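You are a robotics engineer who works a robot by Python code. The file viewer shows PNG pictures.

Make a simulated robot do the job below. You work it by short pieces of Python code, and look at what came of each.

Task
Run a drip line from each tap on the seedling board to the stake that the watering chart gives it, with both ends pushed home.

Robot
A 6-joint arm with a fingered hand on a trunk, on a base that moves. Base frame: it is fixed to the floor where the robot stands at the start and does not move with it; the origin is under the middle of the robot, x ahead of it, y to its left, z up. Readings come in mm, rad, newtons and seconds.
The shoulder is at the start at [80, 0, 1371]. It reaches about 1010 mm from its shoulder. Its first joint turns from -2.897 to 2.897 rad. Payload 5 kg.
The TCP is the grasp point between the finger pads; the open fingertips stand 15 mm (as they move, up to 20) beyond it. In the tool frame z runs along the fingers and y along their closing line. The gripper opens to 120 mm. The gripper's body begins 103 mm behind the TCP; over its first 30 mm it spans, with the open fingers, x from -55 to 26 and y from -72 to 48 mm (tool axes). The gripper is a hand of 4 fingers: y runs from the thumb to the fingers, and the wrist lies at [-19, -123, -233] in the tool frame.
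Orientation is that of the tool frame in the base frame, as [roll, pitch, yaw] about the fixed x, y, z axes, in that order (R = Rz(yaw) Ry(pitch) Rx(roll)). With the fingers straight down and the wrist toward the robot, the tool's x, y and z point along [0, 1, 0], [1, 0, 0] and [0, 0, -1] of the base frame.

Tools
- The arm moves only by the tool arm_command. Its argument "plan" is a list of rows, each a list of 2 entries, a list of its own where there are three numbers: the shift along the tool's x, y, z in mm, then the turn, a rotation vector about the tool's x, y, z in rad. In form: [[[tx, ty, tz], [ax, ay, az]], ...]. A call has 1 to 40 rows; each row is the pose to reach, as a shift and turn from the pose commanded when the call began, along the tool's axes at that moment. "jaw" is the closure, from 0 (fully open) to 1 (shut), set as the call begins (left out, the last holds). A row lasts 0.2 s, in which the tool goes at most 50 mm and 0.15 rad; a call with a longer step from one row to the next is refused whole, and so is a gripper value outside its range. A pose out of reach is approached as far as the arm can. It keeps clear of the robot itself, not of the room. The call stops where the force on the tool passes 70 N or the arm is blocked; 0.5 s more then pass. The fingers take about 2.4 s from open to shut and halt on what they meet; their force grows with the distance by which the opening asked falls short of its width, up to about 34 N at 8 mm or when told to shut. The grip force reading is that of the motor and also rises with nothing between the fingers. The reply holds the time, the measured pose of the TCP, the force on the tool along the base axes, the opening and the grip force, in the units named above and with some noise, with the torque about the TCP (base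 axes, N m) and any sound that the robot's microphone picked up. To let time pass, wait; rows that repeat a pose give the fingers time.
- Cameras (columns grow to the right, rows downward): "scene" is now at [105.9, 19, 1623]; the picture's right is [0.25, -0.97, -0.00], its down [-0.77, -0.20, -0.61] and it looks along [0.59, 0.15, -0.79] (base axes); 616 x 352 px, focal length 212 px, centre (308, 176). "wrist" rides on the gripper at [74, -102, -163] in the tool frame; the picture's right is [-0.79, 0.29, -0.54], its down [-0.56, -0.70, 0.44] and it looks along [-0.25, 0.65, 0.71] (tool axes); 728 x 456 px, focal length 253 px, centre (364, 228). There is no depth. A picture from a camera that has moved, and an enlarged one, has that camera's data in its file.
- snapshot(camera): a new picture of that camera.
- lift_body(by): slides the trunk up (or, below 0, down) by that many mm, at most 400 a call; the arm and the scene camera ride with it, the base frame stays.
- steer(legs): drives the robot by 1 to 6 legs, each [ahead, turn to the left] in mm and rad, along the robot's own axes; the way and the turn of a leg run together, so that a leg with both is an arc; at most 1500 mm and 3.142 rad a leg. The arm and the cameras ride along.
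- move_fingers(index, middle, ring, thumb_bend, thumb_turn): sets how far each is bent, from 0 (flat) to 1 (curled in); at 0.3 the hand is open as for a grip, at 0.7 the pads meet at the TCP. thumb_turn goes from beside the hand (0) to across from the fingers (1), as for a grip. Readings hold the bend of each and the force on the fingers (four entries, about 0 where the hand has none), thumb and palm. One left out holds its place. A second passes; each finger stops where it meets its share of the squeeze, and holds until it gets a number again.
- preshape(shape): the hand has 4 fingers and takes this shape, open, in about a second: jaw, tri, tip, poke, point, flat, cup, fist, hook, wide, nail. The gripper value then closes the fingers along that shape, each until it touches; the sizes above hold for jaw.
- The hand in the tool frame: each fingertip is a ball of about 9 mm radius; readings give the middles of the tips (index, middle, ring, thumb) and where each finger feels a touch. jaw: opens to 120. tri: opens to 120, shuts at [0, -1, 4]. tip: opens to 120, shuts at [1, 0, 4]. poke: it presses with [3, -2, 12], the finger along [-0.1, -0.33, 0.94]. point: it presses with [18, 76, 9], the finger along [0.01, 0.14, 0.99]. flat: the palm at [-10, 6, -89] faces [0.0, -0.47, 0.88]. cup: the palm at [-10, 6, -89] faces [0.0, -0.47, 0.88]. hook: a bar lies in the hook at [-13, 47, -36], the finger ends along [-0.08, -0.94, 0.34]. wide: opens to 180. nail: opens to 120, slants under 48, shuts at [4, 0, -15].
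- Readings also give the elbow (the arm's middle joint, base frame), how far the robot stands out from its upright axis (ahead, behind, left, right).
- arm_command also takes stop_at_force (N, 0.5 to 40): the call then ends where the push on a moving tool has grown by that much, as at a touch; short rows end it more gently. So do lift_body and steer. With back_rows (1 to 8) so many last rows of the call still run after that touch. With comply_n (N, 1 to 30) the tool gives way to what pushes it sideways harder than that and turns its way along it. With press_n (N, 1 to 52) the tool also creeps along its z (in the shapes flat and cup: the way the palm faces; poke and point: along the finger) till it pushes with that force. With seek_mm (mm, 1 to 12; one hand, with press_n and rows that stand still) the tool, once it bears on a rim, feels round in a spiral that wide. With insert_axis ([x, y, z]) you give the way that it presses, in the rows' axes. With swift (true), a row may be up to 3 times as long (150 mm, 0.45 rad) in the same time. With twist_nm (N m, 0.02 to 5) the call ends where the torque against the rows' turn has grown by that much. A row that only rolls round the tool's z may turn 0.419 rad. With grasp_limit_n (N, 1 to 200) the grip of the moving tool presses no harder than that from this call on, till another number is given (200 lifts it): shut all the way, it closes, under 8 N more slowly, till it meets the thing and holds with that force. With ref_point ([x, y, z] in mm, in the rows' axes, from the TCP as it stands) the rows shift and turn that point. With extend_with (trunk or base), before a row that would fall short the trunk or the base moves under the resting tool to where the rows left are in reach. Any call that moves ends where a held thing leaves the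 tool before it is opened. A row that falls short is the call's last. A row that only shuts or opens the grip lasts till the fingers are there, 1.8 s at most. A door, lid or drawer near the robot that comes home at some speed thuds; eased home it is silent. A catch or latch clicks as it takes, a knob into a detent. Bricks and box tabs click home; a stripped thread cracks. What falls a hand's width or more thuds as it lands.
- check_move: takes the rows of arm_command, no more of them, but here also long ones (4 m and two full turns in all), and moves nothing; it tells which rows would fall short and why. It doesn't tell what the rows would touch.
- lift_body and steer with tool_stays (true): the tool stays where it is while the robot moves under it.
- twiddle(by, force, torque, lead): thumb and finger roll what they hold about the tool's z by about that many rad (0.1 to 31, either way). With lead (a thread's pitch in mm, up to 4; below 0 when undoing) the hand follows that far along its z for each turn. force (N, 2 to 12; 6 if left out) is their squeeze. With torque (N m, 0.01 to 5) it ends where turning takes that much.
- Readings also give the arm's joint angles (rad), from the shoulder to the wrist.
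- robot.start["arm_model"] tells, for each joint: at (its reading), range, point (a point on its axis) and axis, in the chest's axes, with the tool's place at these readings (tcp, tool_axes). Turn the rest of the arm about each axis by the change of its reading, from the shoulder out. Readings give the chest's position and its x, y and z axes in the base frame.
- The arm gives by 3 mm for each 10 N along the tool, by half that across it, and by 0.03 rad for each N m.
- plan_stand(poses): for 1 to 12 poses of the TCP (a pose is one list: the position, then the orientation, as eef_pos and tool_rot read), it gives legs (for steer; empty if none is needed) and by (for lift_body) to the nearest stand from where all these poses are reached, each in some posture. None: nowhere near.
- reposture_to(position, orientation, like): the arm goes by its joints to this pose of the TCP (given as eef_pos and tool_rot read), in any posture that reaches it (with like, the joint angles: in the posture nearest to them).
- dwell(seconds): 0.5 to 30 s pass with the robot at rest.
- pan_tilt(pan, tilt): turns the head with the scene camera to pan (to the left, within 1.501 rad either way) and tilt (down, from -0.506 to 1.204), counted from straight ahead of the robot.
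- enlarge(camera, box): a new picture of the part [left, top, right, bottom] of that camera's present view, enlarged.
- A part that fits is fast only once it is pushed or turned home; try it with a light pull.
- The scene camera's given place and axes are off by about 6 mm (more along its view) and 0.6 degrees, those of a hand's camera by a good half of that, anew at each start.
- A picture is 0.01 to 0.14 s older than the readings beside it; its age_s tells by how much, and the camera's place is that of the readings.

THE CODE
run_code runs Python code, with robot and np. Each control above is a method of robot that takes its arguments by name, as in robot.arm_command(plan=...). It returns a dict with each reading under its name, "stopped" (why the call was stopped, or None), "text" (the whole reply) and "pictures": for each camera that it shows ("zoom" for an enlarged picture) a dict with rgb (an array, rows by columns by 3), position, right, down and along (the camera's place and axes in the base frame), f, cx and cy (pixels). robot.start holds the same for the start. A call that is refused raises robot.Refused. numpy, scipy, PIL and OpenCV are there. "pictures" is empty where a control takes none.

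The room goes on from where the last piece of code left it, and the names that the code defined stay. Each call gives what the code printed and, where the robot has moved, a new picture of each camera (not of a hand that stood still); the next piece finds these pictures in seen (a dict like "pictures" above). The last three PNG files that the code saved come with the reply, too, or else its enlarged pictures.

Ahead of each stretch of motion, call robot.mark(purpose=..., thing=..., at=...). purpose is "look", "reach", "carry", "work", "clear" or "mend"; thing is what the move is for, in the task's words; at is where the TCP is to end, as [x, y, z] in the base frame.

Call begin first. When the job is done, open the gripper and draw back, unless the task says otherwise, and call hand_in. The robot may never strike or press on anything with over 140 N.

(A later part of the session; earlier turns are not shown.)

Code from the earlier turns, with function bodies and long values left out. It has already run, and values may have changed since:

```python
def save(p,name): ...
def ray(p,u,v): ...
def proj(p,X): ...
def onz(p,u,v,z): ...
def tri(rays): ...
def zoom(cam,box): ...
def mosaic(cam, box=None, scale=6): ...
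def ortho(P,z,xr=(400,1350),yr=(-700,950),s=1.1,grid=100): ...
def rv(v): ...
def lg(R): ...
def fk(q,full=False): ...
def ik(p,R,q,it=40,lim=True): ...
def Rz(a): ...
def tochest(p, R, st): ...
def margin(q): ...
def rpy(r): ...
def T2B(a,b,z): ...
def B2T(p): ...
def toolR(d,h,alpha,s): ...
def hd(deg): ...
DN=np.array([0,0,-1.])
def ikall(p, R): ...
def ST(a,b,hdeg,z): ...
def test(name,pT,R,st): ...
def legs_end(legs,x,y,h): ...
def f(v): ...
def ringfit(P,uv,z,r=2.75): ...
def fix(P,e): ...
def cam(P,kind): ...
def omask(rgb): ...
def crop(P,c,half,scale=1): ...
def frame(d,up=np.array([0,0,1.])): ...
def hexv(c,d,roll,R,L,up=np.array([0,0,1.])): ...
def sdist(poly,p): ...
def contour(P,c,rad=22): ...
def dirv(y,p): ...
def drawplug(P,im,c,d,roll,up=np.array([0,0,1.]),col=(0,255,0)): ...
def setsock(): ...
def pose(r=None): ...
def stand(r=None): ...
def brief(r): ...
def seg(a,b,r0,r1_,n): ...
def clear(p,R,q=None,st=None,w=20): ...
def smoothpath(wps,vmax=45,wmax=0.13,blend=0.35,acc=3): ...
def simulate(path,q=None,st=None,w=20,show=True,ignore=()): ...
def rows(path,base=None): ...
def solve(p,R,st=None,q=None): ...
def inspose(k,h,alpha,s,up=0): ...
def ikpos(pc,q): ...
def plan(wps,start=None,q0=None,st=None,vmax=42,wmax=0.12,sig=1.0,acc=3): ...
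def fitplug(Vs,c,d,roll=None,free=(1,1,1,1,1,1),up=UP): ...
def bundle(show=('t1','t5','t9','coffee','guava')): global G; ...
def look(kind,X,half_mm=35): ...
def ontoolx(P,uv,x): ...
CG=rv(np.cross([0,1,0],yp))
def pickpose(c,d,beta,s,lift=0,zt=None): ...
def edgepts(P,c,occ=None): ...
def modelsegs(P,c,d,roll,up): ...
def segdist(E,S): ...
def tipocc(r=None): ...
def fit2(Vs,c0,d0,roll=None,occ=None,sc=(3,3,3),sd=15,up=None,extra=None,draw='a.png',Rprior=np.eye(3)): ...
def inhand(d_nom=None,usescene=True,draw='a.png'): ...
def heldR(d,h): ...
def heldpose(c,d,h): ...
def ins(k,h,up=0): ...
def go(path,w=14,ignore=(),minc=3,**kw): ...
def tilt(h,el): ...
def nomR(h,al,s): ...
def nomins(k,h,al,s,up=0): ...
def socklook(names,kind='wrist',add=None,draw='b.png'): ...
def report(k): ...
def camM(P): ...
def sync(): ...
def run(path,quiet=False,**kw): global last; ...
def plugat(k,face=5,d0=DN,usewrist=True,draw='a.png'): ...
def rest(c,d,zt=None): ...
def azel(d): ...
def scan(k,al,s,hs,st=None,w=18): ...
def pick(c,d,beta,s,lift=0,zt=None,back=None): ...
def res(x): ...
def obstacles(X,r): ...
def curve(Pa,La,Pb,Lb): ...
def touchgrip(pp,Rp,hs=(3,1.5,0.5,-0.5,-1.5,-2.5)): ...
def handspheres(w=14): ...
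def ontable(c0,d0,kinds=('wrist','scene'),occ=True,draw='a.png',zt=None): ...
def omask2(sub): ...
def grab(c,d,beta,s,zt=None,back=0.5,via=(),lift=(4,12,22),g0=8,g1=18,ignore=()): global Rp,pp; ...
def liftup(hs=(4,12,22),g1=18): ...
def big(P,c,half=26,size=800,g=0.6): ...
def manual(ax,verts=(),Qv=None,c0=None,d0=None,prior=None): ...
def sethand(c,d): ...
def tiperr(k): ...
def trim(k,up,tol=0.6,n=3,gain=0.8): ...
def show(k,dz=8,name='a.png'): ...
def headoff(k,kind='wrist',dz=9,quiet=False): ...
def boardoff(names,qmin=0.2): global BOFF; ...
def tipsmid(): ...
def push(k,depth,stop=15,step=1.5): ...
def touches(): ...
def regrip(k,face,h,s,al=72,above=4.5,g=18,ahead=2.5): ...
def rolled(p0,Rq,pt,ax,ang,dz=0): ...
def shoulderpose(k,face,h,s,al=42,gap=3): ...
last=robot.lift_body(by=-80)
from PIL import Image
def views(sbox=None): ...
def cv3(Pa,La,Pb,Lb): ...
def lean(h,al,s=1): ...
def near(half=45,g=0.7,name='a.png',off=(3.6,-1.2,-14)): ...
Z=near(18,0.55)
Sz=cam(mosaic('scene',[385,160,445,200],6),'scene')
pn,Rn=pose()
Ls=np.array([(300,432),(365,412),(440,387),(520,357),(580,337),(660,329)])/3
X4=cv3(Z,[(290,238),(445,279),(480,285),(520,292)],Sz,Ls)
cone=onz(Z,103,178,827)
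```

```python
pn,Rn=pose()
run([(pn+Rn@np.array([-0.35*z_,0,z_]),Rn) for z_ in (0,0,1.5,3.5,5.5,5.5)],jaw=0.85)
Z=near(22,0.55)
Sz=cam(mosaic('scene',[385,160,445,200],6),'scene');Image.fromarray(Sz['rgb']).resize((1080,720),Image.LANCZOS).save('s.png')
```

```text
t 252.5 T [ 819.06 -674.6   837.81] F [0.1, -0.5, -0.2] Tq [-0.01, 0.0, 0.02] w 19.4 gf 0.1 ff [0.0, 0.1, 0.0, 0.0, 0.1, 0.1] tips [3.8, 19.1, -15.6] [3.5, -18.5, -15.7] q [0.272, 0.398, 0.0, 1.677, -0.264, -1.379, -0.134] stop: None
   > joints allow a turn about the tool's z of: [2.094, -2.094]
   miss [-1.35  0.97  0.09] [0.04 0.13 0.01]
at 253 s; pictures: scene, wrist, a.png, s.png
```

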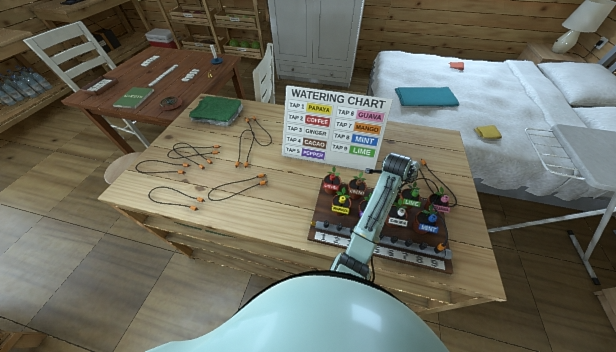

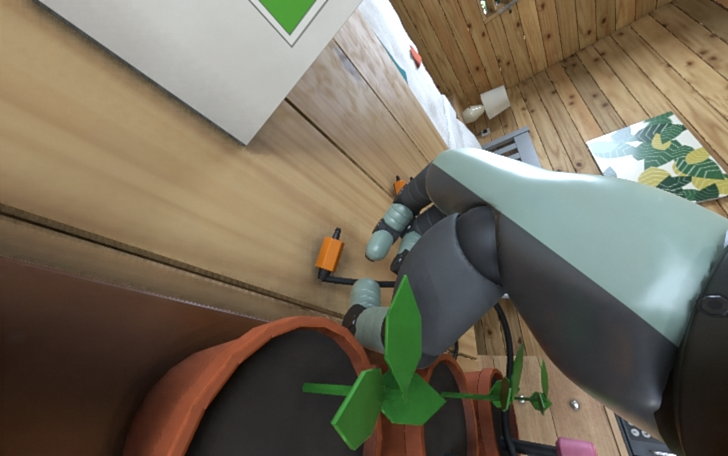

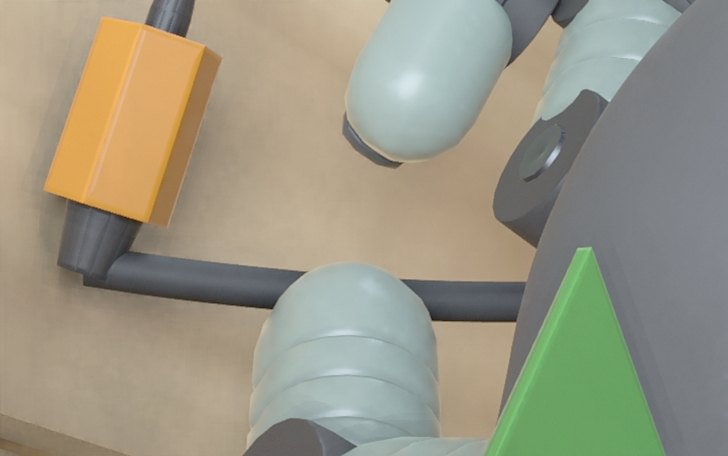

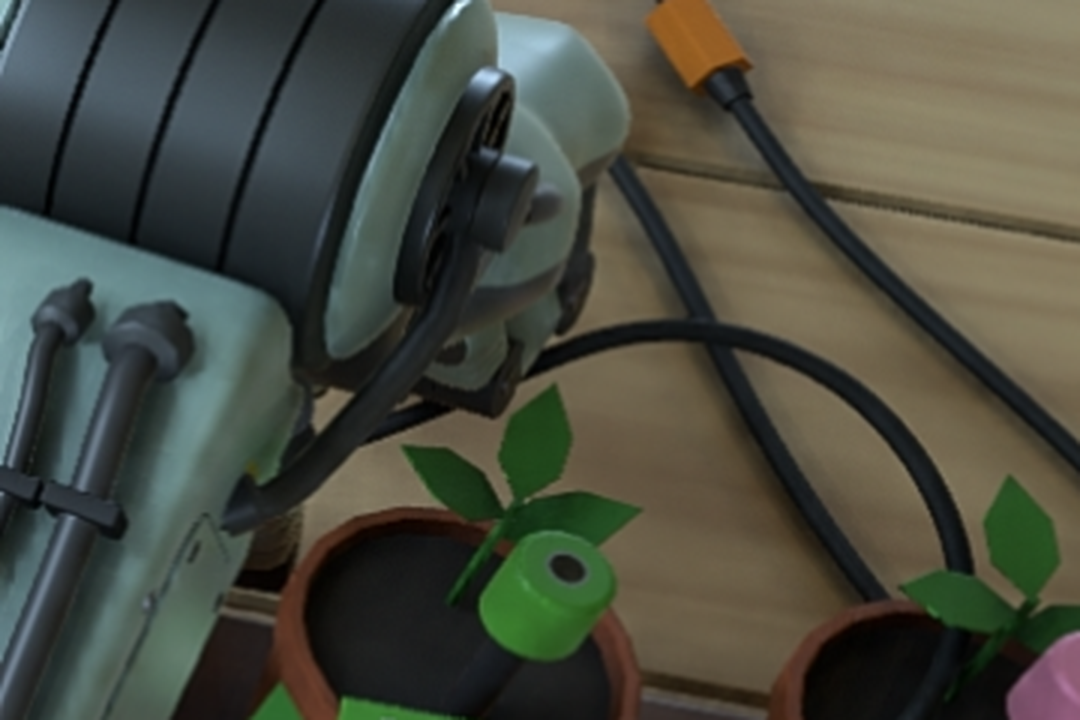

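```python
pn,Rn=pose()
Ls=np.array([(300,462),(368,438),(440,410),(540,361),(590,340),(660,329)])/3
X4=cv3(Z,[(440,300),(480,301),(520,302)],Sz,Ls);print((X4-pn)@Rn)
cone=onz(Z,85,268,827);print(B2T(cone),(cone-pn)@Rn)
for u in [(150,276),(270,289),(350,296)]:
    o,dd=ray(Z,*u);ot=(o-pn)@Rn;dt=dd@Rn
    print([ (ot+dt*(y_-ot[1])/dt[1]).round(1) for y_ in (-12,-8,-4,0)])
for u in Ls[1:]:
    o,dd=ray(Sz,*u);ot=(o-pn)@Rn;dt=dd@Rn
    print([ (ot+dt*(y_-ot[1])/dt[1]).round(1) for y_ in (-10,-5,0,5)])
print(proj(Z,pn+Rn@np.array(last['fingertips'][3])),proj(Z,pn+Rn@np.array(last['fingertips'][0])), Z['f']/190)
```

```text
(440, 300) [ 813.88 -677.67  853.59] 0.0
(480, 301) [ 814.28 -681.1   857.17] 0.0
(520, 302) [ 814.48 -684.17  860.95] 0.0
[[ -9.13  -3.52 -13.76]
 [-13.23  -2.02 -16.14]
 [-17.13  -0.82 -18.82]]
[ 811.17 -643.41  827.  ] [ 29.39 -16.93   1.2 ]
[array([ 20.9, -12. ,   3.7]), array([18.6, -8. , 11. ]), array([16.3, -4. , 18.3]), array([14. ,  0. , 25.6])]
[array([ 10.5, -12. ,  -8.8]), array([ 7.7, -8. , -2. ]), array([ 5. , -4. ,  4.7]), array([ 2.2,  0. , 11.5])]
[array([  4.2, -12. , -17. ]), array([  1.1,  -8. , -10.6]), array([-1.9, -4. , -4.2]), array([-5. ,  0. ,  2.2])]
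[array([-17.6, -10. , -28. ]), array([-16.4,  -5. , -22. ]), array([-15.2,   0. , -16.1]), array([-14. ,   5. , -10.1])]
[array([-31.6, -10. , -42. ]), array([-30.5,  -5. , -36.2]), array([-29.5,   0. , -30.3]), array([-28.4,   5. , -24.5])]
[array([-50. , -10. , -63.7]), array([-49.1,  -5. , -58. ]), array([-48.1,   0. , -52.3]), array([-47.2,   5. , -46.6])]
[array([-58.8, -10. , -72.9]), array([-58. ,  -5. , -67.3]), array([-57.1,   0. , -61.8]), array([-56.3,   5. , -56.2])]
[array([-71.1, -10. , -80.2]), array([-70.4,  -5. , -74.6]), array([-69.7,   0. , -69.1]), array([-68.9,   5. , -63.6])]
[332.59 350.58] [413.52  98.39] 7.991052631578947
at 253 s; pictures: none, as the robot has not moved
```

```python
pn,Rn=pose()
print([(k,round(v)) for k,v in sorted(clear(pn+Rn@np.array([0,2,0]),Rn,np.array(last['joint angles']),stand(),32).items(),key=lambda t:t[1])[:6]])
run([(pn+Rn@np.array([0,y_,0]),Rn) for y_ in (1,2,2)],jaw=0.74)
Z=near(22,0.55)
Sz=cam(mosaic('scene',[385,160,445,200],6),'scene');Image.fromarray(Sz['rgb']).resize((1080,720),Image.LANCZOS).save('s.png')
```

```text
[('leaf mango', 0), ('leaf lime', 4), ('pot lime', 5), ('pot mango', 7), ('board', 8), ('leaf cacao', 12)]
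t 253.2 T [ 821.4  -675.58  838.13] F [0.0, 0.2, 0.0] Tq [0.03, -0.01, 0.02] w 31.2 gf 0.0 ff [0.0, 0.0, 0.0, 0.0, 0.0, 0.1] tips [3.6, 24.0, -14.5] [3.1, -25.5, -15.5] q [0.272, 0.403, 0.0, 1.67, -0.264, -1.377, -0.134] stop: None
   > joints allow a turn about the tool's z of: [2.094, -2.094]
   miss [ 0.43 -0.4   0.25] [-0.13 -0.19 -0.1 ]
at 253 s; pictures: scene, wrist, a.png, s.png
```

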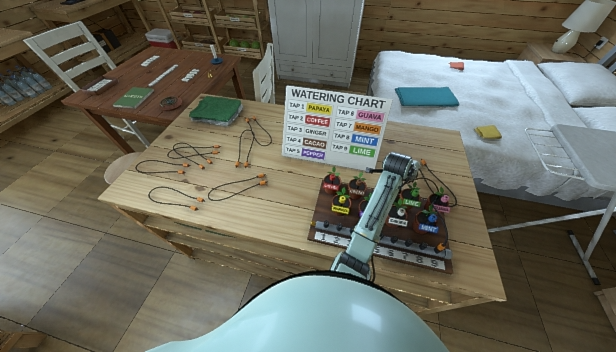

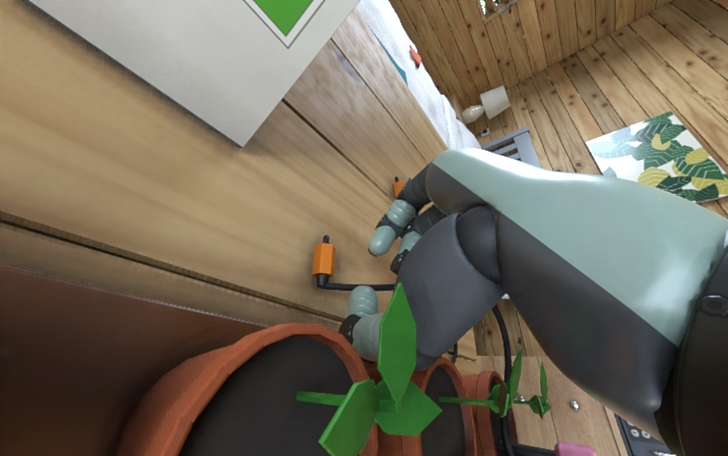

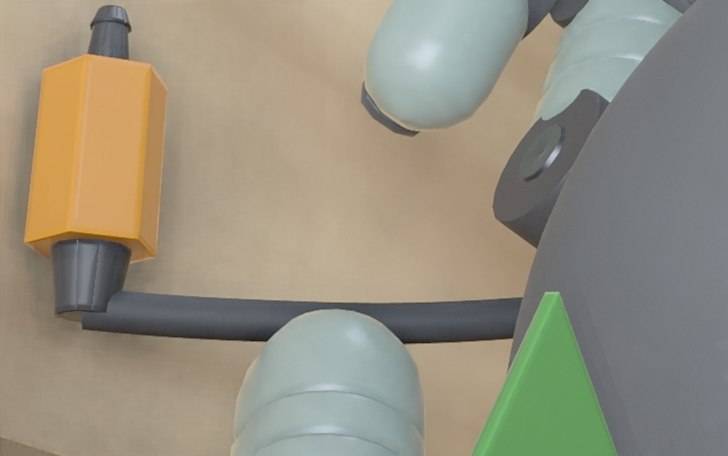

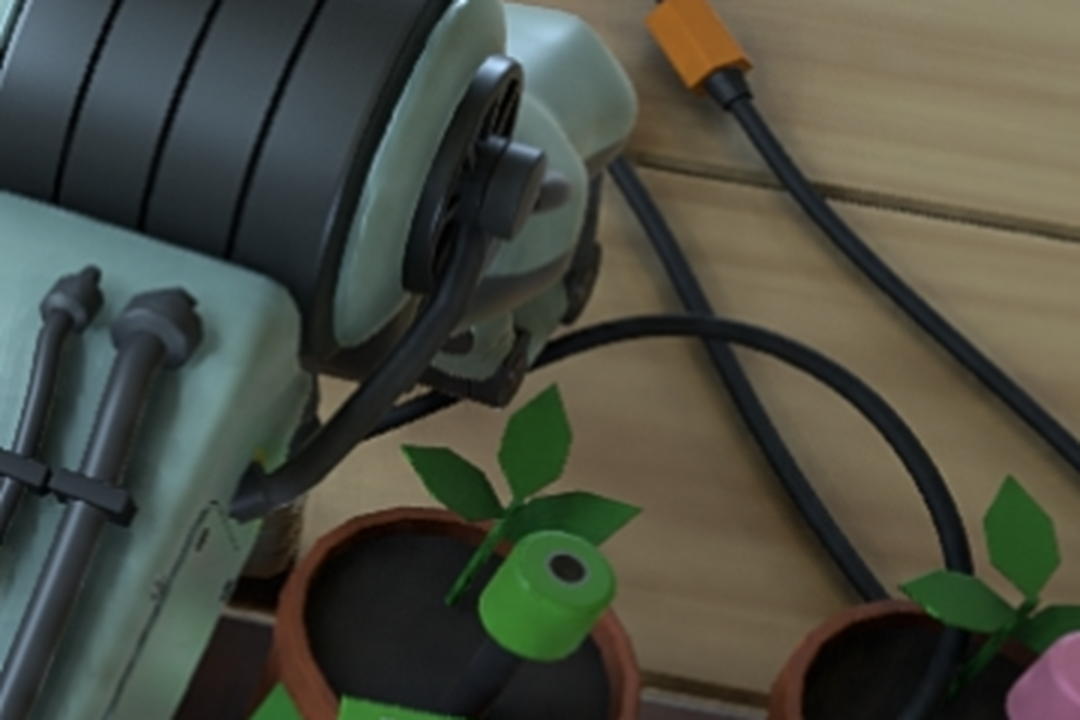

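```python
pn,Rn=pose()
Ls=np.array([(300,457),(372,429),(445,400),(548,350),(600,331),(670,322)])/3
X4=cv3(Z,[(430,322),(480,320),(515,318)],Sz,Ls);print((X4-pn)@Rn)
cone=onz(Z,83,308,827);print(B2T(cone),(cone-pn)@Rn)
for u in [(150,315),(250,320),(340,322)]:
    o,dd=ray(Z,*u);ot=(o-pn)@Rn;dt=dd@Rn
    print([ (ot+dt*(y_-ot[1])/dt[1]).round(1) for y_ in (-20,-16,-12,-8)])
print(proj(Z,pn+Rn@np.array(last['fingertips'][3])),proj(Z,pn+Rn@np.array(last['fingertips'][0])), Z['f']/190)
```

```text
(430, 322) [ 811.72 -674.    855.96] 0.0
(480, 320) [ 812.68 -678.34  860.14] 0.0
(515, 318) [ 813.48 -681.53  863.02] 0.0
[[ -6.89  -9.04 -16.88]
 [-11.84  -6.71 -19.57]
 [-15.4   -4.91 -21.36]]
[ 809.03 -645.29  827.  ] [ 27.36 -21.04   1.92]
[array([ 21.1, -20. ,  -3.2]), array([ 18.6, -16. ,   4.5]), array([ 16.1, -12. ,  12.3]), array([13.6, -8. , 20. ])]
[array([ 13.7, -20. , -14.4]), array([ 10.9, -16. ,  -7.2]), array([  8. , -12. ,  -0.1]), array([ 5.1, -8. ,  7.1])]
[array([  7.8, -20. , -24.3]), array([  4.7, -16. , -17.6]), array([  1.5, -12. , -11. ]), array([-1.7, -8. , -4.3])]
[316.31 407.67] [419.2  74.3] 7.991052631578947
at 253 s; pictures: none, as the robot has not moved
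```

```python
pn,Rn=pose()
path=plan([(pn+T2B(7,-2,36),Rn)],vmax=14)
go(path,w=32,minc=-2,quiet=True)
last=robot.move_fingers(index=0.58,thumb_bend=0.58);sync();brief(last);print(last['bend'],last['fingertips'])
Z=near(45,0.6,off=(0,0,0))
Sz=cam(mosaic('scene',[385,160,445,200],6),'scene');Image.fromarray(Sz['rgb']).resize((1080,720),Image.LANCZOS).save('s.png')
```

```text
rows 5 ikerr 0.0 margin 0.55 dq 0.03 min|j6| 1.38 wd 558 qend [ 0.28  0.45  1.71 -0.26 -1.45 -0.16] [('leaf mango', (3, 0)), ('pot lime', (6, 0)), ('leaf lime', (6, 0)), ('pot mango', (10, 0))]
t 255.9 T [ 829.02 -679.2   873.96] F [0.4, 0.3, 0.1] Tq [-0.05, -0.01, 0.0] w 23.4 gf 0.0 ff [0.1, 0.0, 0.0, 0.1, 0.0, 0.0] tips [7.7, 19.0, -11.6] [2.2, -19.4, -9.9] q [0.274, 0.457, 0.0, 1.696, -0.26, -1.454, -0.155] stop: None
   > mean force: [0.09, -0.17, 0.07]
[0.72, 0.93, 0.95, 0.53, 1.0] [[7.7, 19.0, -11.6], [-11.3, -3.6, -56.5], [-32.0, -9.5, -66.3], [2.2, -19.4, -9.9]]
at 256 s; pictures: scene, wrist, a.png, s.png
```

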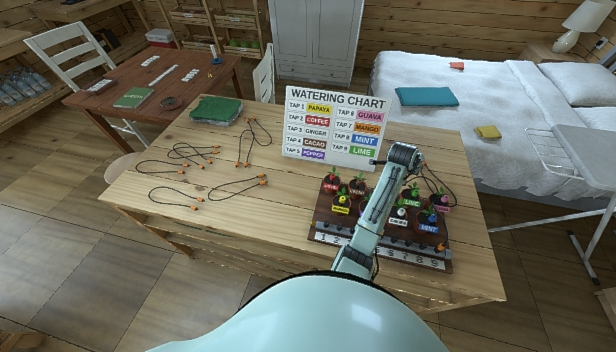

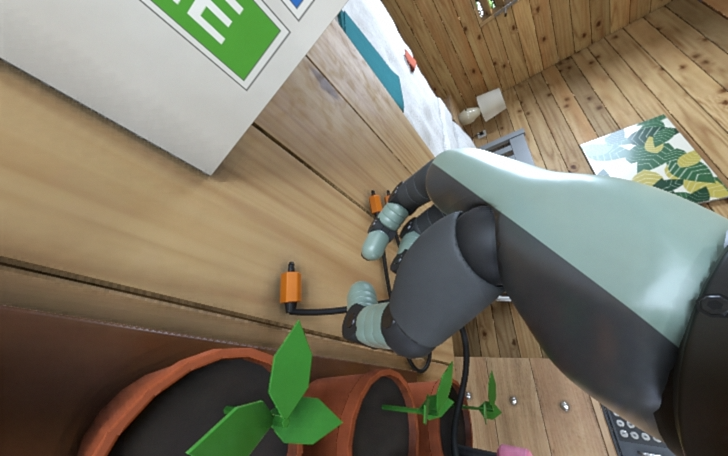

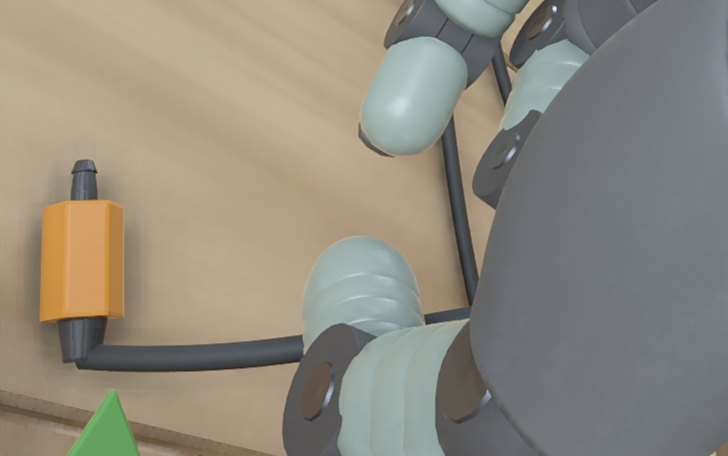

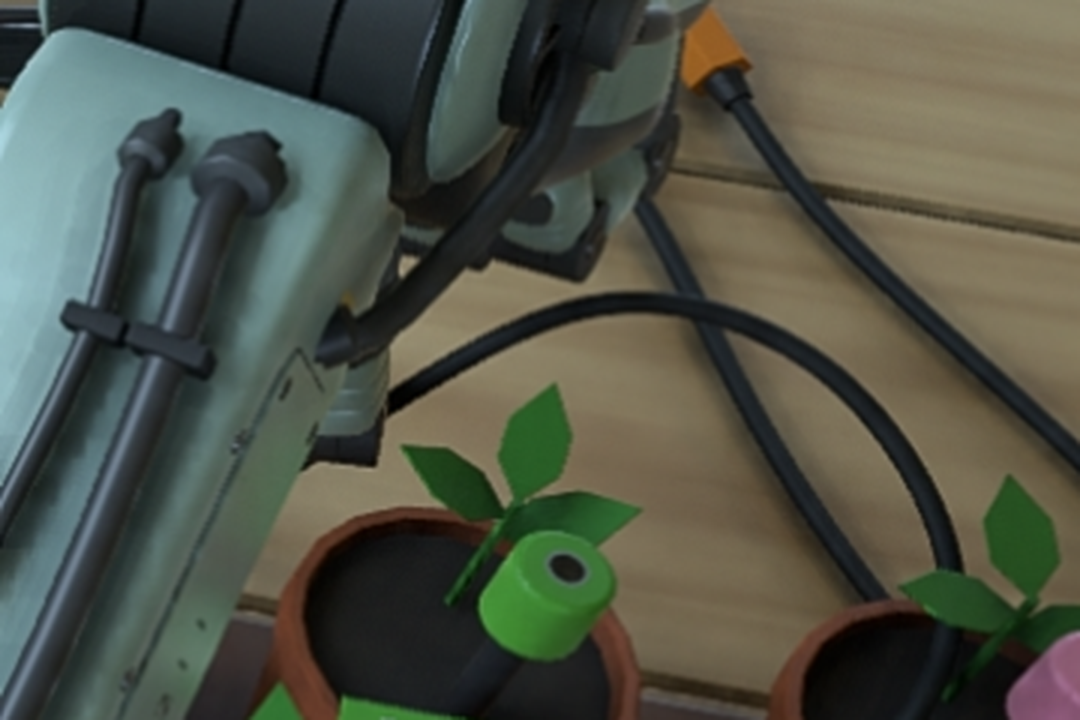

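```python
last=robot.dwell(seconds=1.0);sync();print(last['bend'],last['fingertips'])
```

```text
[0.73, 0.93, 0.95, 0.57, 1.0] [[7.9, 14.1, -9.0], [-11.3, -3.6, -56.5], [-32.0, -9.5, -66.3], [-0.5, -18.7, -4.4]]
at 257 s; pictures: scene, wrist
```

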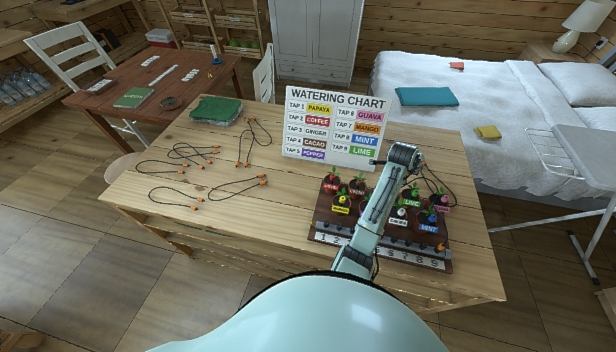

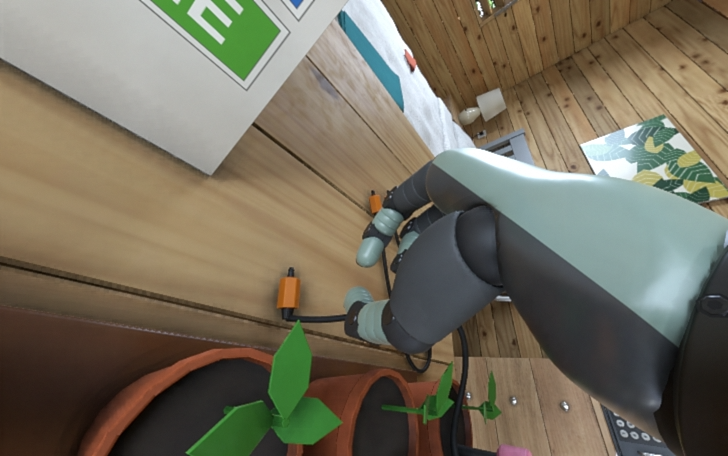

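```python
for i in range(2):
    last=robot.dwell(seconds=1.5);sync();print(last['bend'],last['fingertips'],last['finger forces'])
Z=near(45,0.6,off=(0,0,0))
Sz=cam(mosaic('scene',[385,160,445,200],6),'scene');Image.fromarray(Sz['rgb']).resize((1080,720),Image.LANCZOS).save('s.png')
```

```text
[0.72, 0.93, 0.95, 0.58, 1.0] [[8.1, 12.7, -6.3], [-11.3, -3.6, -56.5], [-32.0, -9.5, -66.3], [-5.8, -23.6, 0.6]] [0.1, 0.0, 0.0, 0.0, 0.0, 0.0]
[0.7, 0.93, 0.95, 0.58, 1.0] [[7.6, 18.6, -1.6], [-11.3, -3.6, -56.5], [-32.0, -9.5, -66.3], [-7.0, -28.2, 3.6]] [0.1, 0.0, 0.1, 0.0, 0.0, 0.1]
at 260 s; pictures: scene, wrist, a.png, s.png
```

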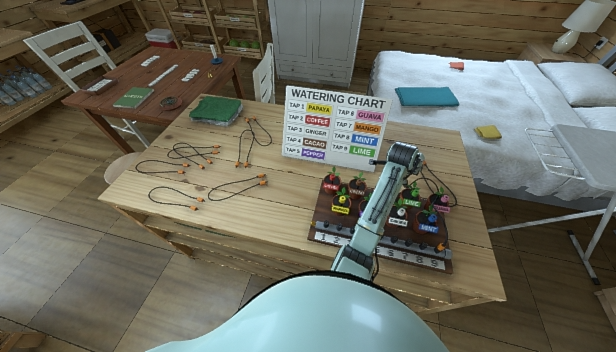

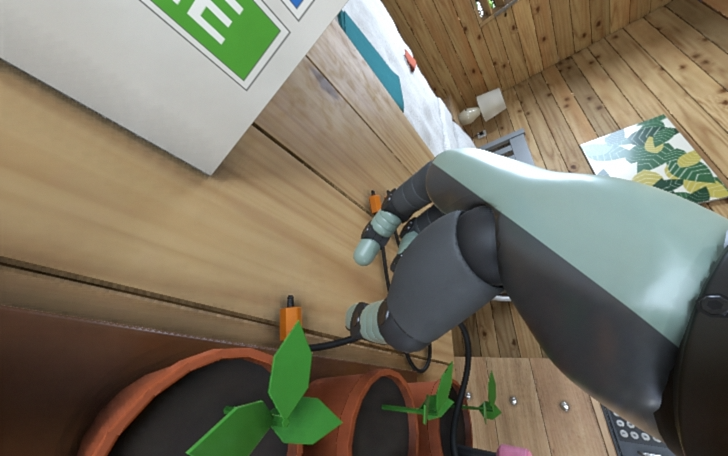

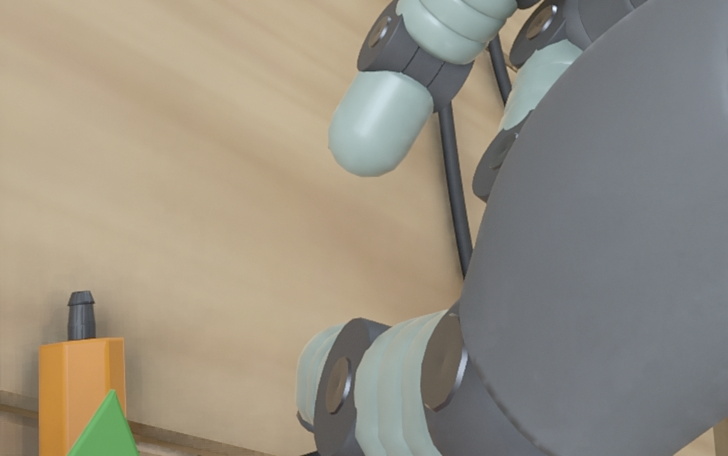

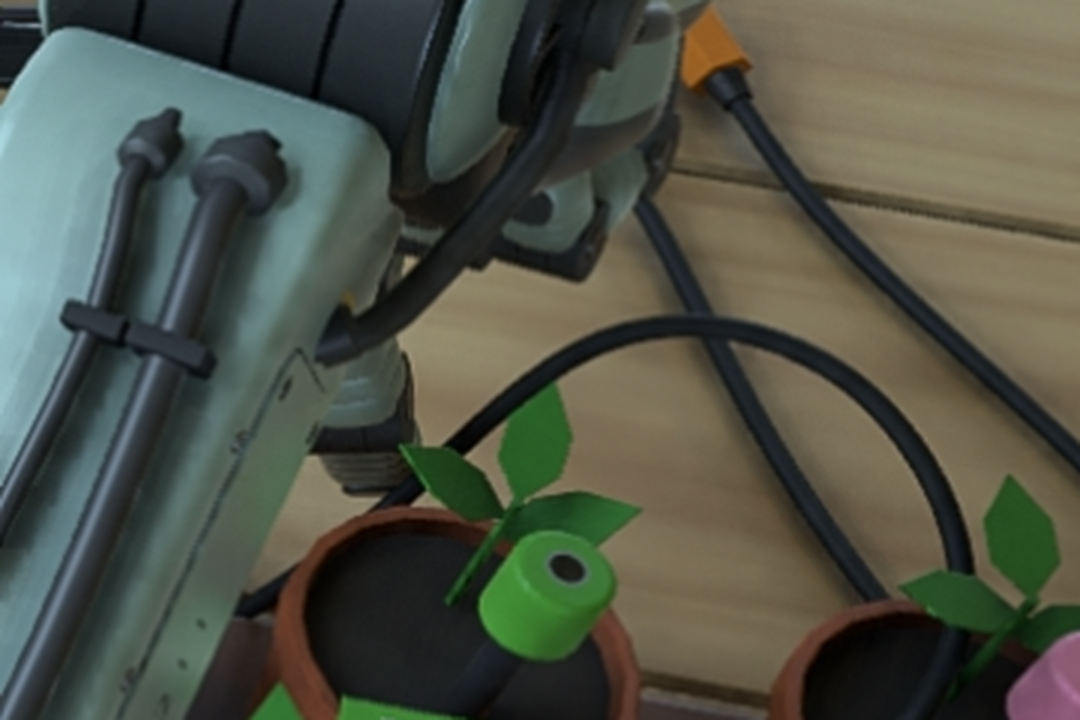

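```python
pn,Rn=pose()
Rt=lean(-100,3);pt=T2B(828,-712,968)
path=plan([(pn+T2B(-3,-3,35),Rn),(pt,Rt)],vmax=20,sig=0.6)
robot.mark(purpose='mend',thing='cord of the drip line from tap 9',at=pt.round().tolist())
go(path,w=40,minc=-2,grasp_limit_n=200)
last=robot.preshape(shape='tip');sync();print(last['bend'],last['fingertips'])
W0,Sm=views([350,120,490,280])
```

```text
rows 8 ikerr 0.0 margin 0.32 dq 0.10 min|j6| 1.47 wd 551 qend [ 0.47  0.63  1.73  0.14 -1.69 -0.23] [('leaf lime', (-5, 3)), ('pot lime', (6, 0)), ('leaf mango', (17, 0)), ('pot mango', (27, 0))]
NOT RUN every row is in reach
Traceback (most recent call last):
  File "code131", line 6, in <module>
    go(path,w=40,minc=-2,grasp_limit_n=200)
    ~~^^^^^^^^^^^^^^^^^^^^^^^^^^^^^^^^^^^^^
  File "code33", line 6, in go
    print('NOT RUN',txt.split('\n')[0]);raise RuntimeError('path')
                                        ^^^^^^^^^^^^^^^^^^^^^^^^^^
RuntimeError: path
at 260 s; pictures: scene, wrist
```

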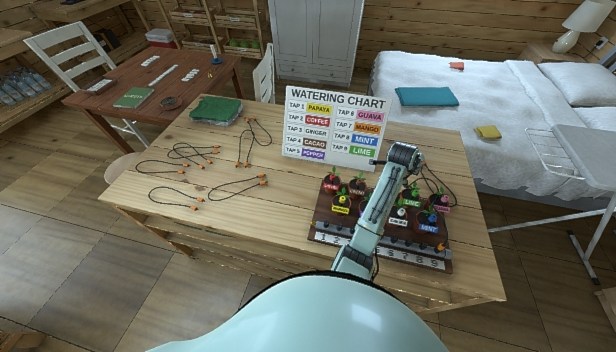

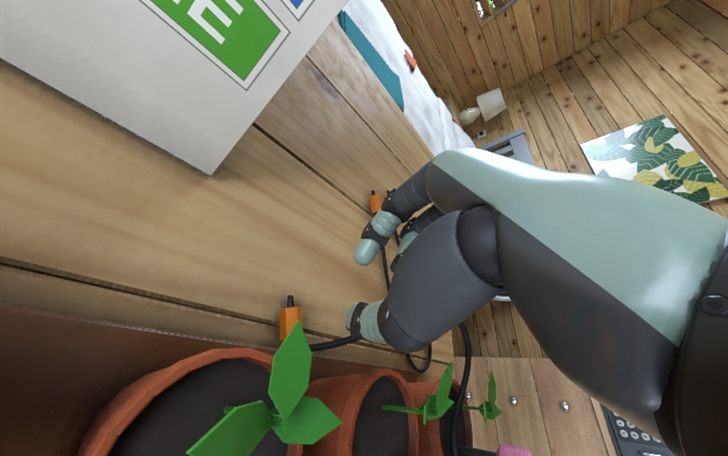

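```python
pt=T2B(835,-712,968)
path=plan([(pn+T2B(8,-3,40),Rn),(pt,Rt)],vmax=20,sig=0.6)
go(path,w=40,minc=0,grasp_limit_n=200)
last=robot.preshape(shape='tip');sync();print(last['bend'],last['fingertips'])
W0,Sm=views([350,120,490,280])
```

```text
rows 8 ikerr 0.0 margin 0.33 dq 0.11 min|j6| 1.47 wd 553 qend [ 0.47  0.64  1.71  0.13 -1.67 -0.23] [('leaf lime', (4, 3)), ('pot lime', (7, 0)), ('leaf mango', (18, 0)), ('pot mango', (28, 0))]
t 262.1 T [ 833.77 -709.32  969.44] F [-0.4, 0.1, -0.7] Tq [0.02, -0.03, 0.0] w 43.8 gf 0.1 ff [0.0, 0.0, 0.0, 0.1, 0.0, 0.1] tips [7.8, 27.8, 4.1] [-6.9, -29.4, 3.4] q [0.464, 0.641, 0.0, 1.709, 0.129, -1.677, -0.223] stop: None
   > joints allow a turn about the tool's z of: [1.571, -1.396]
   miss [-1.23  2.68  1.44] [ 0.29 -0.09 -0.22]
[0.3, 0.93, 0.95, 0.33, 0.98] [[0.0, 68.3, 3.2], [-11.3, -3.6, -56.5], [-32.0, -9.5, -66.3], [0.7, -69.1, 2.9]]
at 263 s; pictures: scene, wrist, w.png, s.png
```

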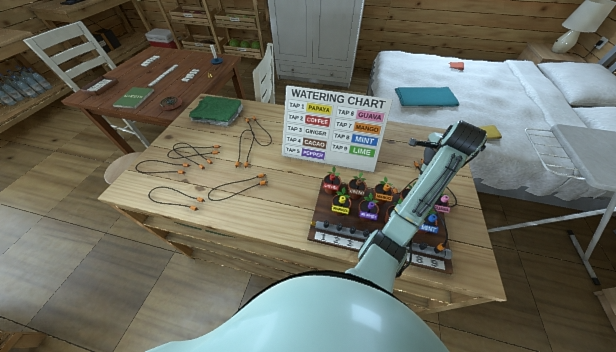

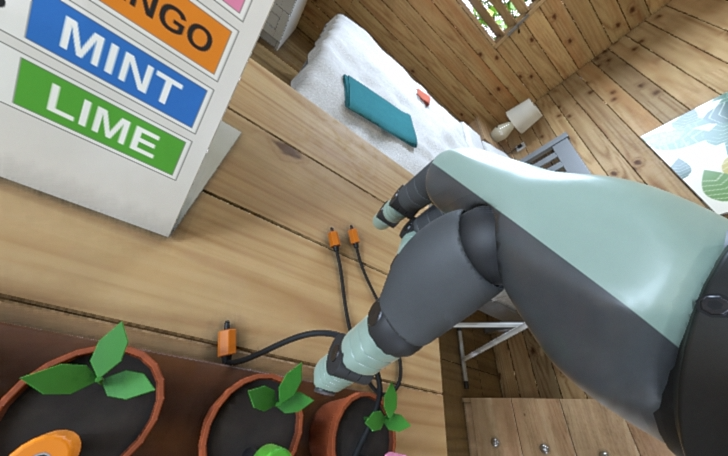

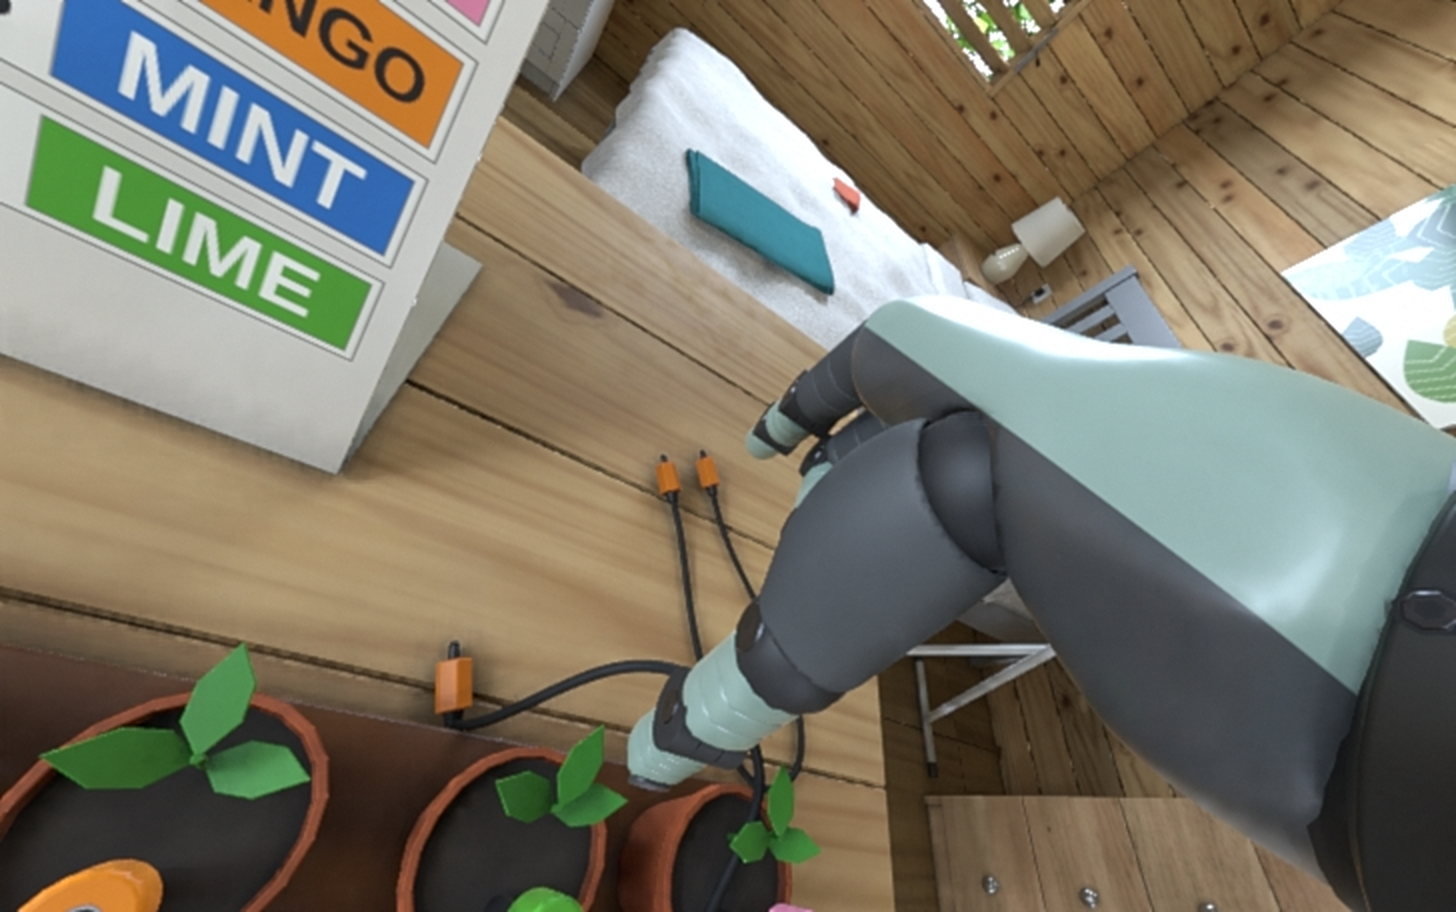

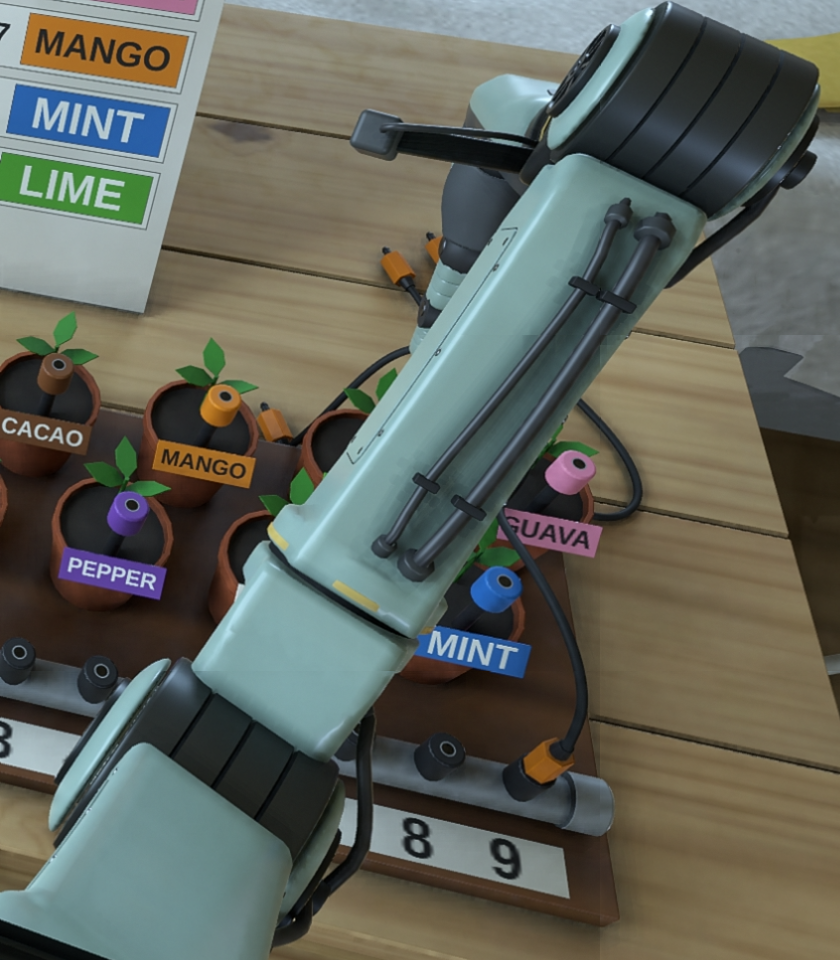

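```python
Wz=cam(mosaic('wrist',[210,305,360,385],6),'wrist');save(Wz,'w.png')
Sz=cam(mosaic('scene',[385,160,445,200],6),'scene');Image.fromarray(Sz['rgb']).resize((1080,720),Image.LANCZOS).save('s.png')
from scipy.ndimage import map_coordinates
def centre(P,L,half):
    """dense centre line of a dark cord near the rough polyline L"""
    L=np.array(L,float);U=np.r_[0,np.cumsum(np.linalg.norm(np.diff(L,axis=0),axis=1))];u=np.linspace(0,U[-1],max(8,int(U[-1]/half*1.5)))
    C=np.stack([np.interp(u,U,L[:,i]) for i in (0,1)],1);T=np.gradient(C,axis=0);T/=np.linalg.norm(T,axis=1)[:,None];N=T[:,::-1]*[1,-1]
    g=P['rgb'][...,0].astype(float);t=np.linspace(-half,half,61);out=[]
    for c_,n_ in zip(C,N):
        v=map_coordinates(g,[c_[1]+t*n_[1]-.5,c_[0]+t*n_[0]-.5],order=1);th=(v.min()+min(v[:8].max(),v[-8:].max()))/2
        i=v.argmin();lo=i;hi=i
        while lo>0 and v[lo]<th: lo-=1
        while hi<60 and v[hi]<th: hi+=1
        if lo>0 and hi<60: out.append(c_+n_*(t[lo]+t[hi])/2)
    return np.array(out)
```

```text
at 263 s; pictures: w.png, s.png
```

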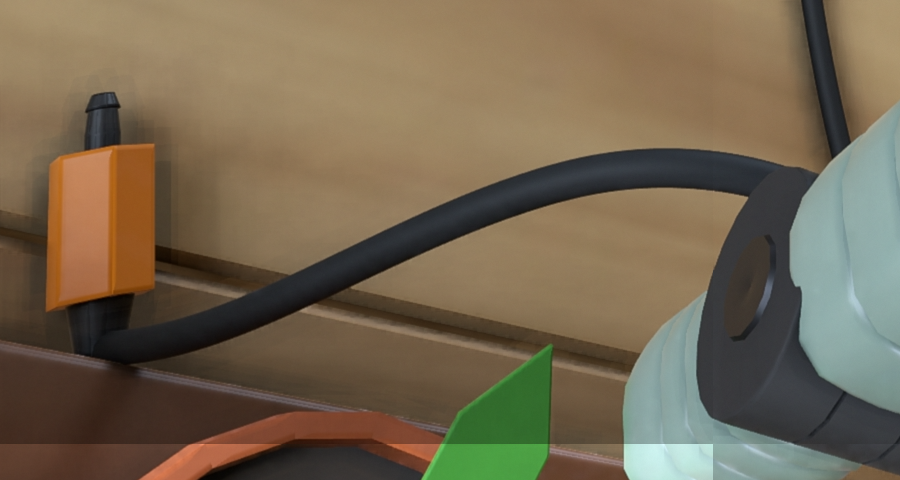

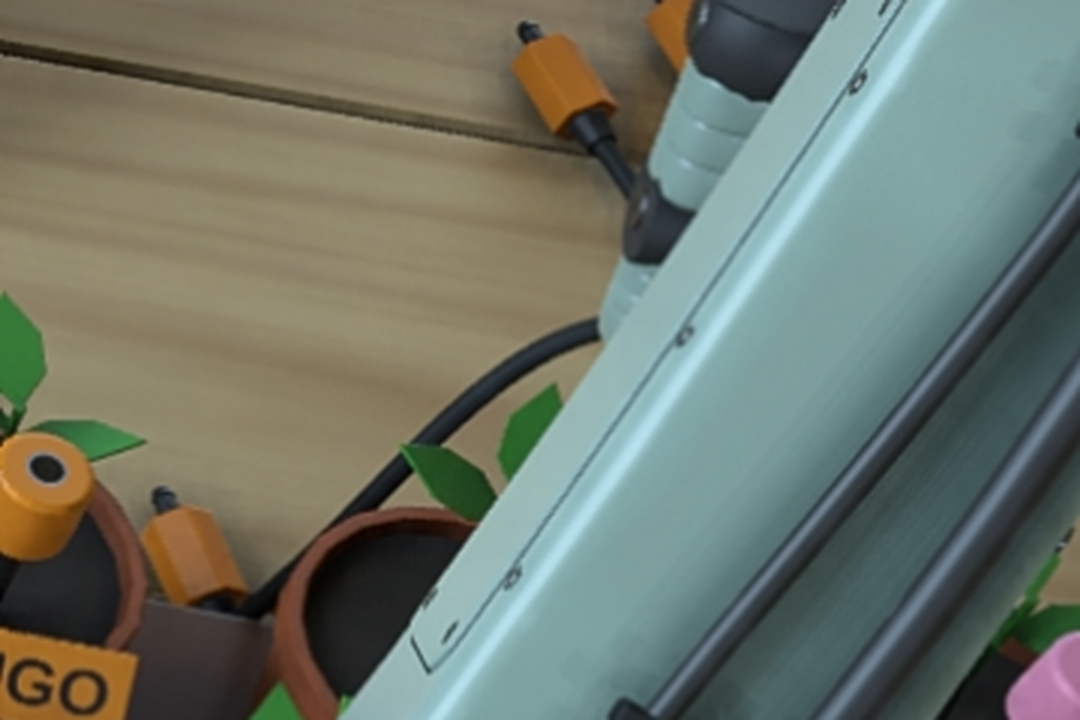

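```python
La=[(130,347),(200,332),(300,290),(400,240),(500,198),(600,173),(680,168),(750,178)]
Lb=np.array([(245,608),(290,574),(340,528),(380,488),(440,428),(490,385),(540,353),(590,331),(640,322)])/3
X5=cv3(Wz,La,Sz,Lb)
s5=np.r_[0,np.cumsum(np.linalg.norm(np.diff(X5,axis=0),axis=1))];print(s5)
for i in range(len(X5)-1): print(azel((X5[i]-X5[i+1])/np.linalg.norm(X5[i]-X5[i+1])))
```

```text
(130, 347) [ 776.85 -662.89  839.62] 0.0
(200, 332) [ 778.74 -668.64  854.8 ] 0.0
(300, 290) [ 783.87 -675.73  874.17] 0.0
(400, 240) [ 790.01 -682.53  890.59] 0.0
(500, 198) [ 794.98 -689.45  906.06] 0.0
(600, 173) [ 798.32 -697.68  918.45] 0.1
(680, 168) [ 799.62 -705.51  926.28] 0.0
(750, 178) [ 798.91 -711.5   931.83] 1.6
[  0.    16.34  37.6   56.4   74.06  89.3  100.45 108.65]
(np.float64(108.2), np.float64(-68.2))
(np.float64(125.9), np.float64(-65.7))
(np.float64(132.1), np.float64(-60.9))
(np.float64(125.7), np.float64(-61.2))
(np.float64(112.1), np.float64(-54.3))
(np.float64(99.4), np.float64(-44.6))
(np.float64(83.2), np.float64(-42.7))
at 263 s; pictures: none, as the robot has not moved
```

```python
_hs_nail=handspheres
SHAPE='tip'
def handspheres(w=14):
    S=_hs_nail(w)
    if SHAPE=='nail': return S
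    S=S[24:]
    T=seg((0,w/2+9,4),(3,w/2+24,-12),9,10,3)+seg((3,w/2+24,-12),(8,max(44,w/2+25),-40),10,11,3)+seg((8,max(44,w/2+25),-40),(12,40,-85),11,15,4)
    T+=seg((0,-w/2-9,4),(0,-w/2-25,-12),9.5,11,3)+seg((0,-w/2-25,-12),(3,-max(52,w/2+12),-47),11,15,3)+seg((3,-max(52,w/2+12),-47),(4,-42,-100),15,22,4)
    return np.vstack([np.array(T),S])
print(_hs_nail(14)[18:28])
cp=(X5[4]+X5[5])/2;Rc1=lean(-65,17)@CG;TP=np.array([0.5,0,2.5])
pc1=cp-Rc1@TP
u_=(X5[4]-X5[5])/np.linalg.norm(X5[4]-X5[5]);print(Rc1.T@u_)
pu=pc1-Rc1[:,2]*45
path=plan([(pu+[0,0,8],Rc1)],vmax=9,wmax=0.08,sig=0.6);path+=plan([(pc1,Rc1)],start=path[-1],vmax=12)
path=plan([(pu+[0,0,10],Rc1),(pc1,Rc1)],vmax=8,wmax=0.08,sig=0.8)
robot.mark(purpose='mend',thing='cord of the drip line from tap 9',at=pc1.round().tolist())
simulate(path,w=26)
```

```text
[[   3.67  -46.    -84.     19.67]
 [   4.    -42.   -100.     22.  ]
 [  -4.      8.     -7.5     1.5 ]
 [  -4.    -10.5    -7.5     1.5 ]
 [   9.      8.     -7.5     1.5 ]
 [   9.    -10.5    -7.5     1.5 ]
 [ -12.     30.    -30.6    11.  ]
 [ -12.     34.    -47.07   11.67]
 [ -12.     38.    -63.53   12.33]
 [ -12.     42.    -80.     13.  ]]
[0.79 0.03 0.61]
rows 17 ikerr 0.0 margin 0.23 dq 0.07 min|j6| 1.66 wd 547 qend [ 0.52  0.5   1.78  0.37 -1.66 -0.91] [('leaf lime', (-15, 14)), ('lime', (3, 16)), ('pot lime', (9, 16)), ('pot guava', (44, 16))]
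at 263 s; pictures: none, as the robot has not moved
```

```python
res_=[]
for si in (95,103,110):
    cp_=np.array([np.interp(si,s5,X5[:,i]) for i in range(3)]) if si<108 else X5[-1]
    u_=np.array([np.interp(si-8,s5,X5[:,i]) for i in range(3)])-np.array([np.interp(si+6,s5,X5[:,i]) for i in range(3)]);u_/=np.linalg.norm(u_)
    for al in (50,58,66):
        for ro in range(-40,41,10):
            R_=rv(u_*np.radians(ro))@toolR(u_,DN,np.radians(al),1);p_=cp_-R_@TP;q=solve(p_,R_)
            if q is None or margin(q)<0.08: continue
            o=clear(p_,R_,q,stand(),20);res_.append((round(min(o.values())),si,al,ro,min(o,key=o.get),round(o['lime']),q[4:].round(2)))
for r_ in sorted(res_,key=lambda t:-t[0])[:14]: print(r_)
```

```text
(5, 95, 50, -40, 'leaf lime', 23, array([ 1.05, -1.54, -1.24]))
(4, 95, 58, -40, 'leaf lime', 15, array([ 1.  , -1.45, -1.29]))
(4, 103, 50, -40, 'leaf lime', 19, array([ 0.96, -1.43, -1.07]))
(4, 110, 50, -40, 'leaf lime', 16, array([ 0.89, -1.37, -0.97]))
(2, 103, 58, -40, 'leaf lime', 11, array([ 0.88, -1.33, -1.11]))
(1, 95, 50, -30, 'leaf lime', 18, array([ 0.87, -1.55, -1.06]))
(1, 95, 66, -40, 'leaf lime', 6, array([ 0.96, -1.33, -1.35]))
(1, 110, 58, -40, 'leaf lime', 9, array([ 0.79, -1.27, -1.  ]))
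(-1, 95, 58, -30, 'leaf lime', 11, array([ 0.8 , -1.46, -1.1 ]))
(-1, 103, 50, -30, 'leaf lime', 13, array([ 0.77, -1.46, -0.87]))
(-1, 110, 50, -30, 'leaf lime', 12, array([ 0.69, -1.42, -0.77]))
(-2, 103, 66, -40, 'leaf lime', 2, array([ 0.81, -1.21, -1.15]))
(-2, 110, 58, 30, 'leaf lime', 34, array([-0.25, -1.92, -0.12]))
(-2, 110, 66, 30, 'leaf lime', 34, array([-0.38, -1.9 , -0.2 ]))
at 263 s; pictures: none, as the robot has not moved
```

```python
si=96
cp=np.array([np.interp(si,s5,X5[:,i]) for i in range(3)])
u_=np.array([np.interp(si-8,s5,X5[:,i]) for i in range(3)])-np.array([np.interp(si+6,s5,X5[:,i]) for i in range(3)]);u_/=np.linalg.norm(u_)
Rc1=rv(u_*np.radians(-20))@toolR(u_,DN,np.radians(52),1);pc1=cp-Rc1@TP
print(B2T(Rc1.T));print((X5-pc1)@Rc1)
pu=pc1-Rc1[:,2]*45
path=plan([(pu+T2B(6,0,8),Rc1),(pc1,Rc1)],vmax=9,wmax=0.08,sig=0.8)
robot.mark(purpose='mend',thing='cord of the drip line from tap 9',at=pc1.round().tolist())
go(path,w=22,ignore=('leaf lime',),jaw=0.81)
Z=near(30,0.6,off=(0,0,3))
Sz=cam(mosaic('scene',[385,160,445,200],6),'scene');Image.fromarray(Sz['rgb']).resize((1080,720),Image.LANCZOS).save('s.png')
```

```text
[[-0.37  0.93 -0.06]
 [ 0.89  0.37  0.28]
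 [ 0.28  0.05 -0.96]]
[[ 57.84 -24.86  74.1 ]
 [ 49.49 -21.72  60.4 ]
 [ 38.11 -15.2   43.68]
 [ 27.11  -8.37  30.04]
 [ 16.56  -2.85  17.  ]
 [  5.85  -0.03   6.53]
 [ -3.06   0.02  -0.18]
 [ -9.2   -1.56  -5.37]]
rows 16 ikerr 0.0 margin 0.33 dq 0.07 min|j6| 1.56 wd 546 qend [ 0.64  0.47  1.75  0.66 -1.56 -0.87] [('lime', (11, 15)), ('pot lime', (17, 15)), ('leaf guava', (32, 15)), ('leaf mint', (35, 15))]
t 266.5 T [ 798.97 -703.49  923.68] F [-0.5, 0.2, 0.0] Tq [0.0, 0.02, -0.02] w 23.4 gf 0.0 ff [0.0, 0.0, 0.0, 0.0, 0.1, 0.0] tips [1.7, 20.2, 5.1] [0.2, -21.6, 3.6] q [0.642, 0.476, 0.0, 1.742, 0.654, -1.553, -0.867] stop: None
   > joints allow a turn about the tool's z of: [2.443, -1.047]
   miss [ 0.4  -0.79 -1.94] [0.14 0.1  0.03]
at 267 s; pictures: scene, wrist, a.png, s.png
```

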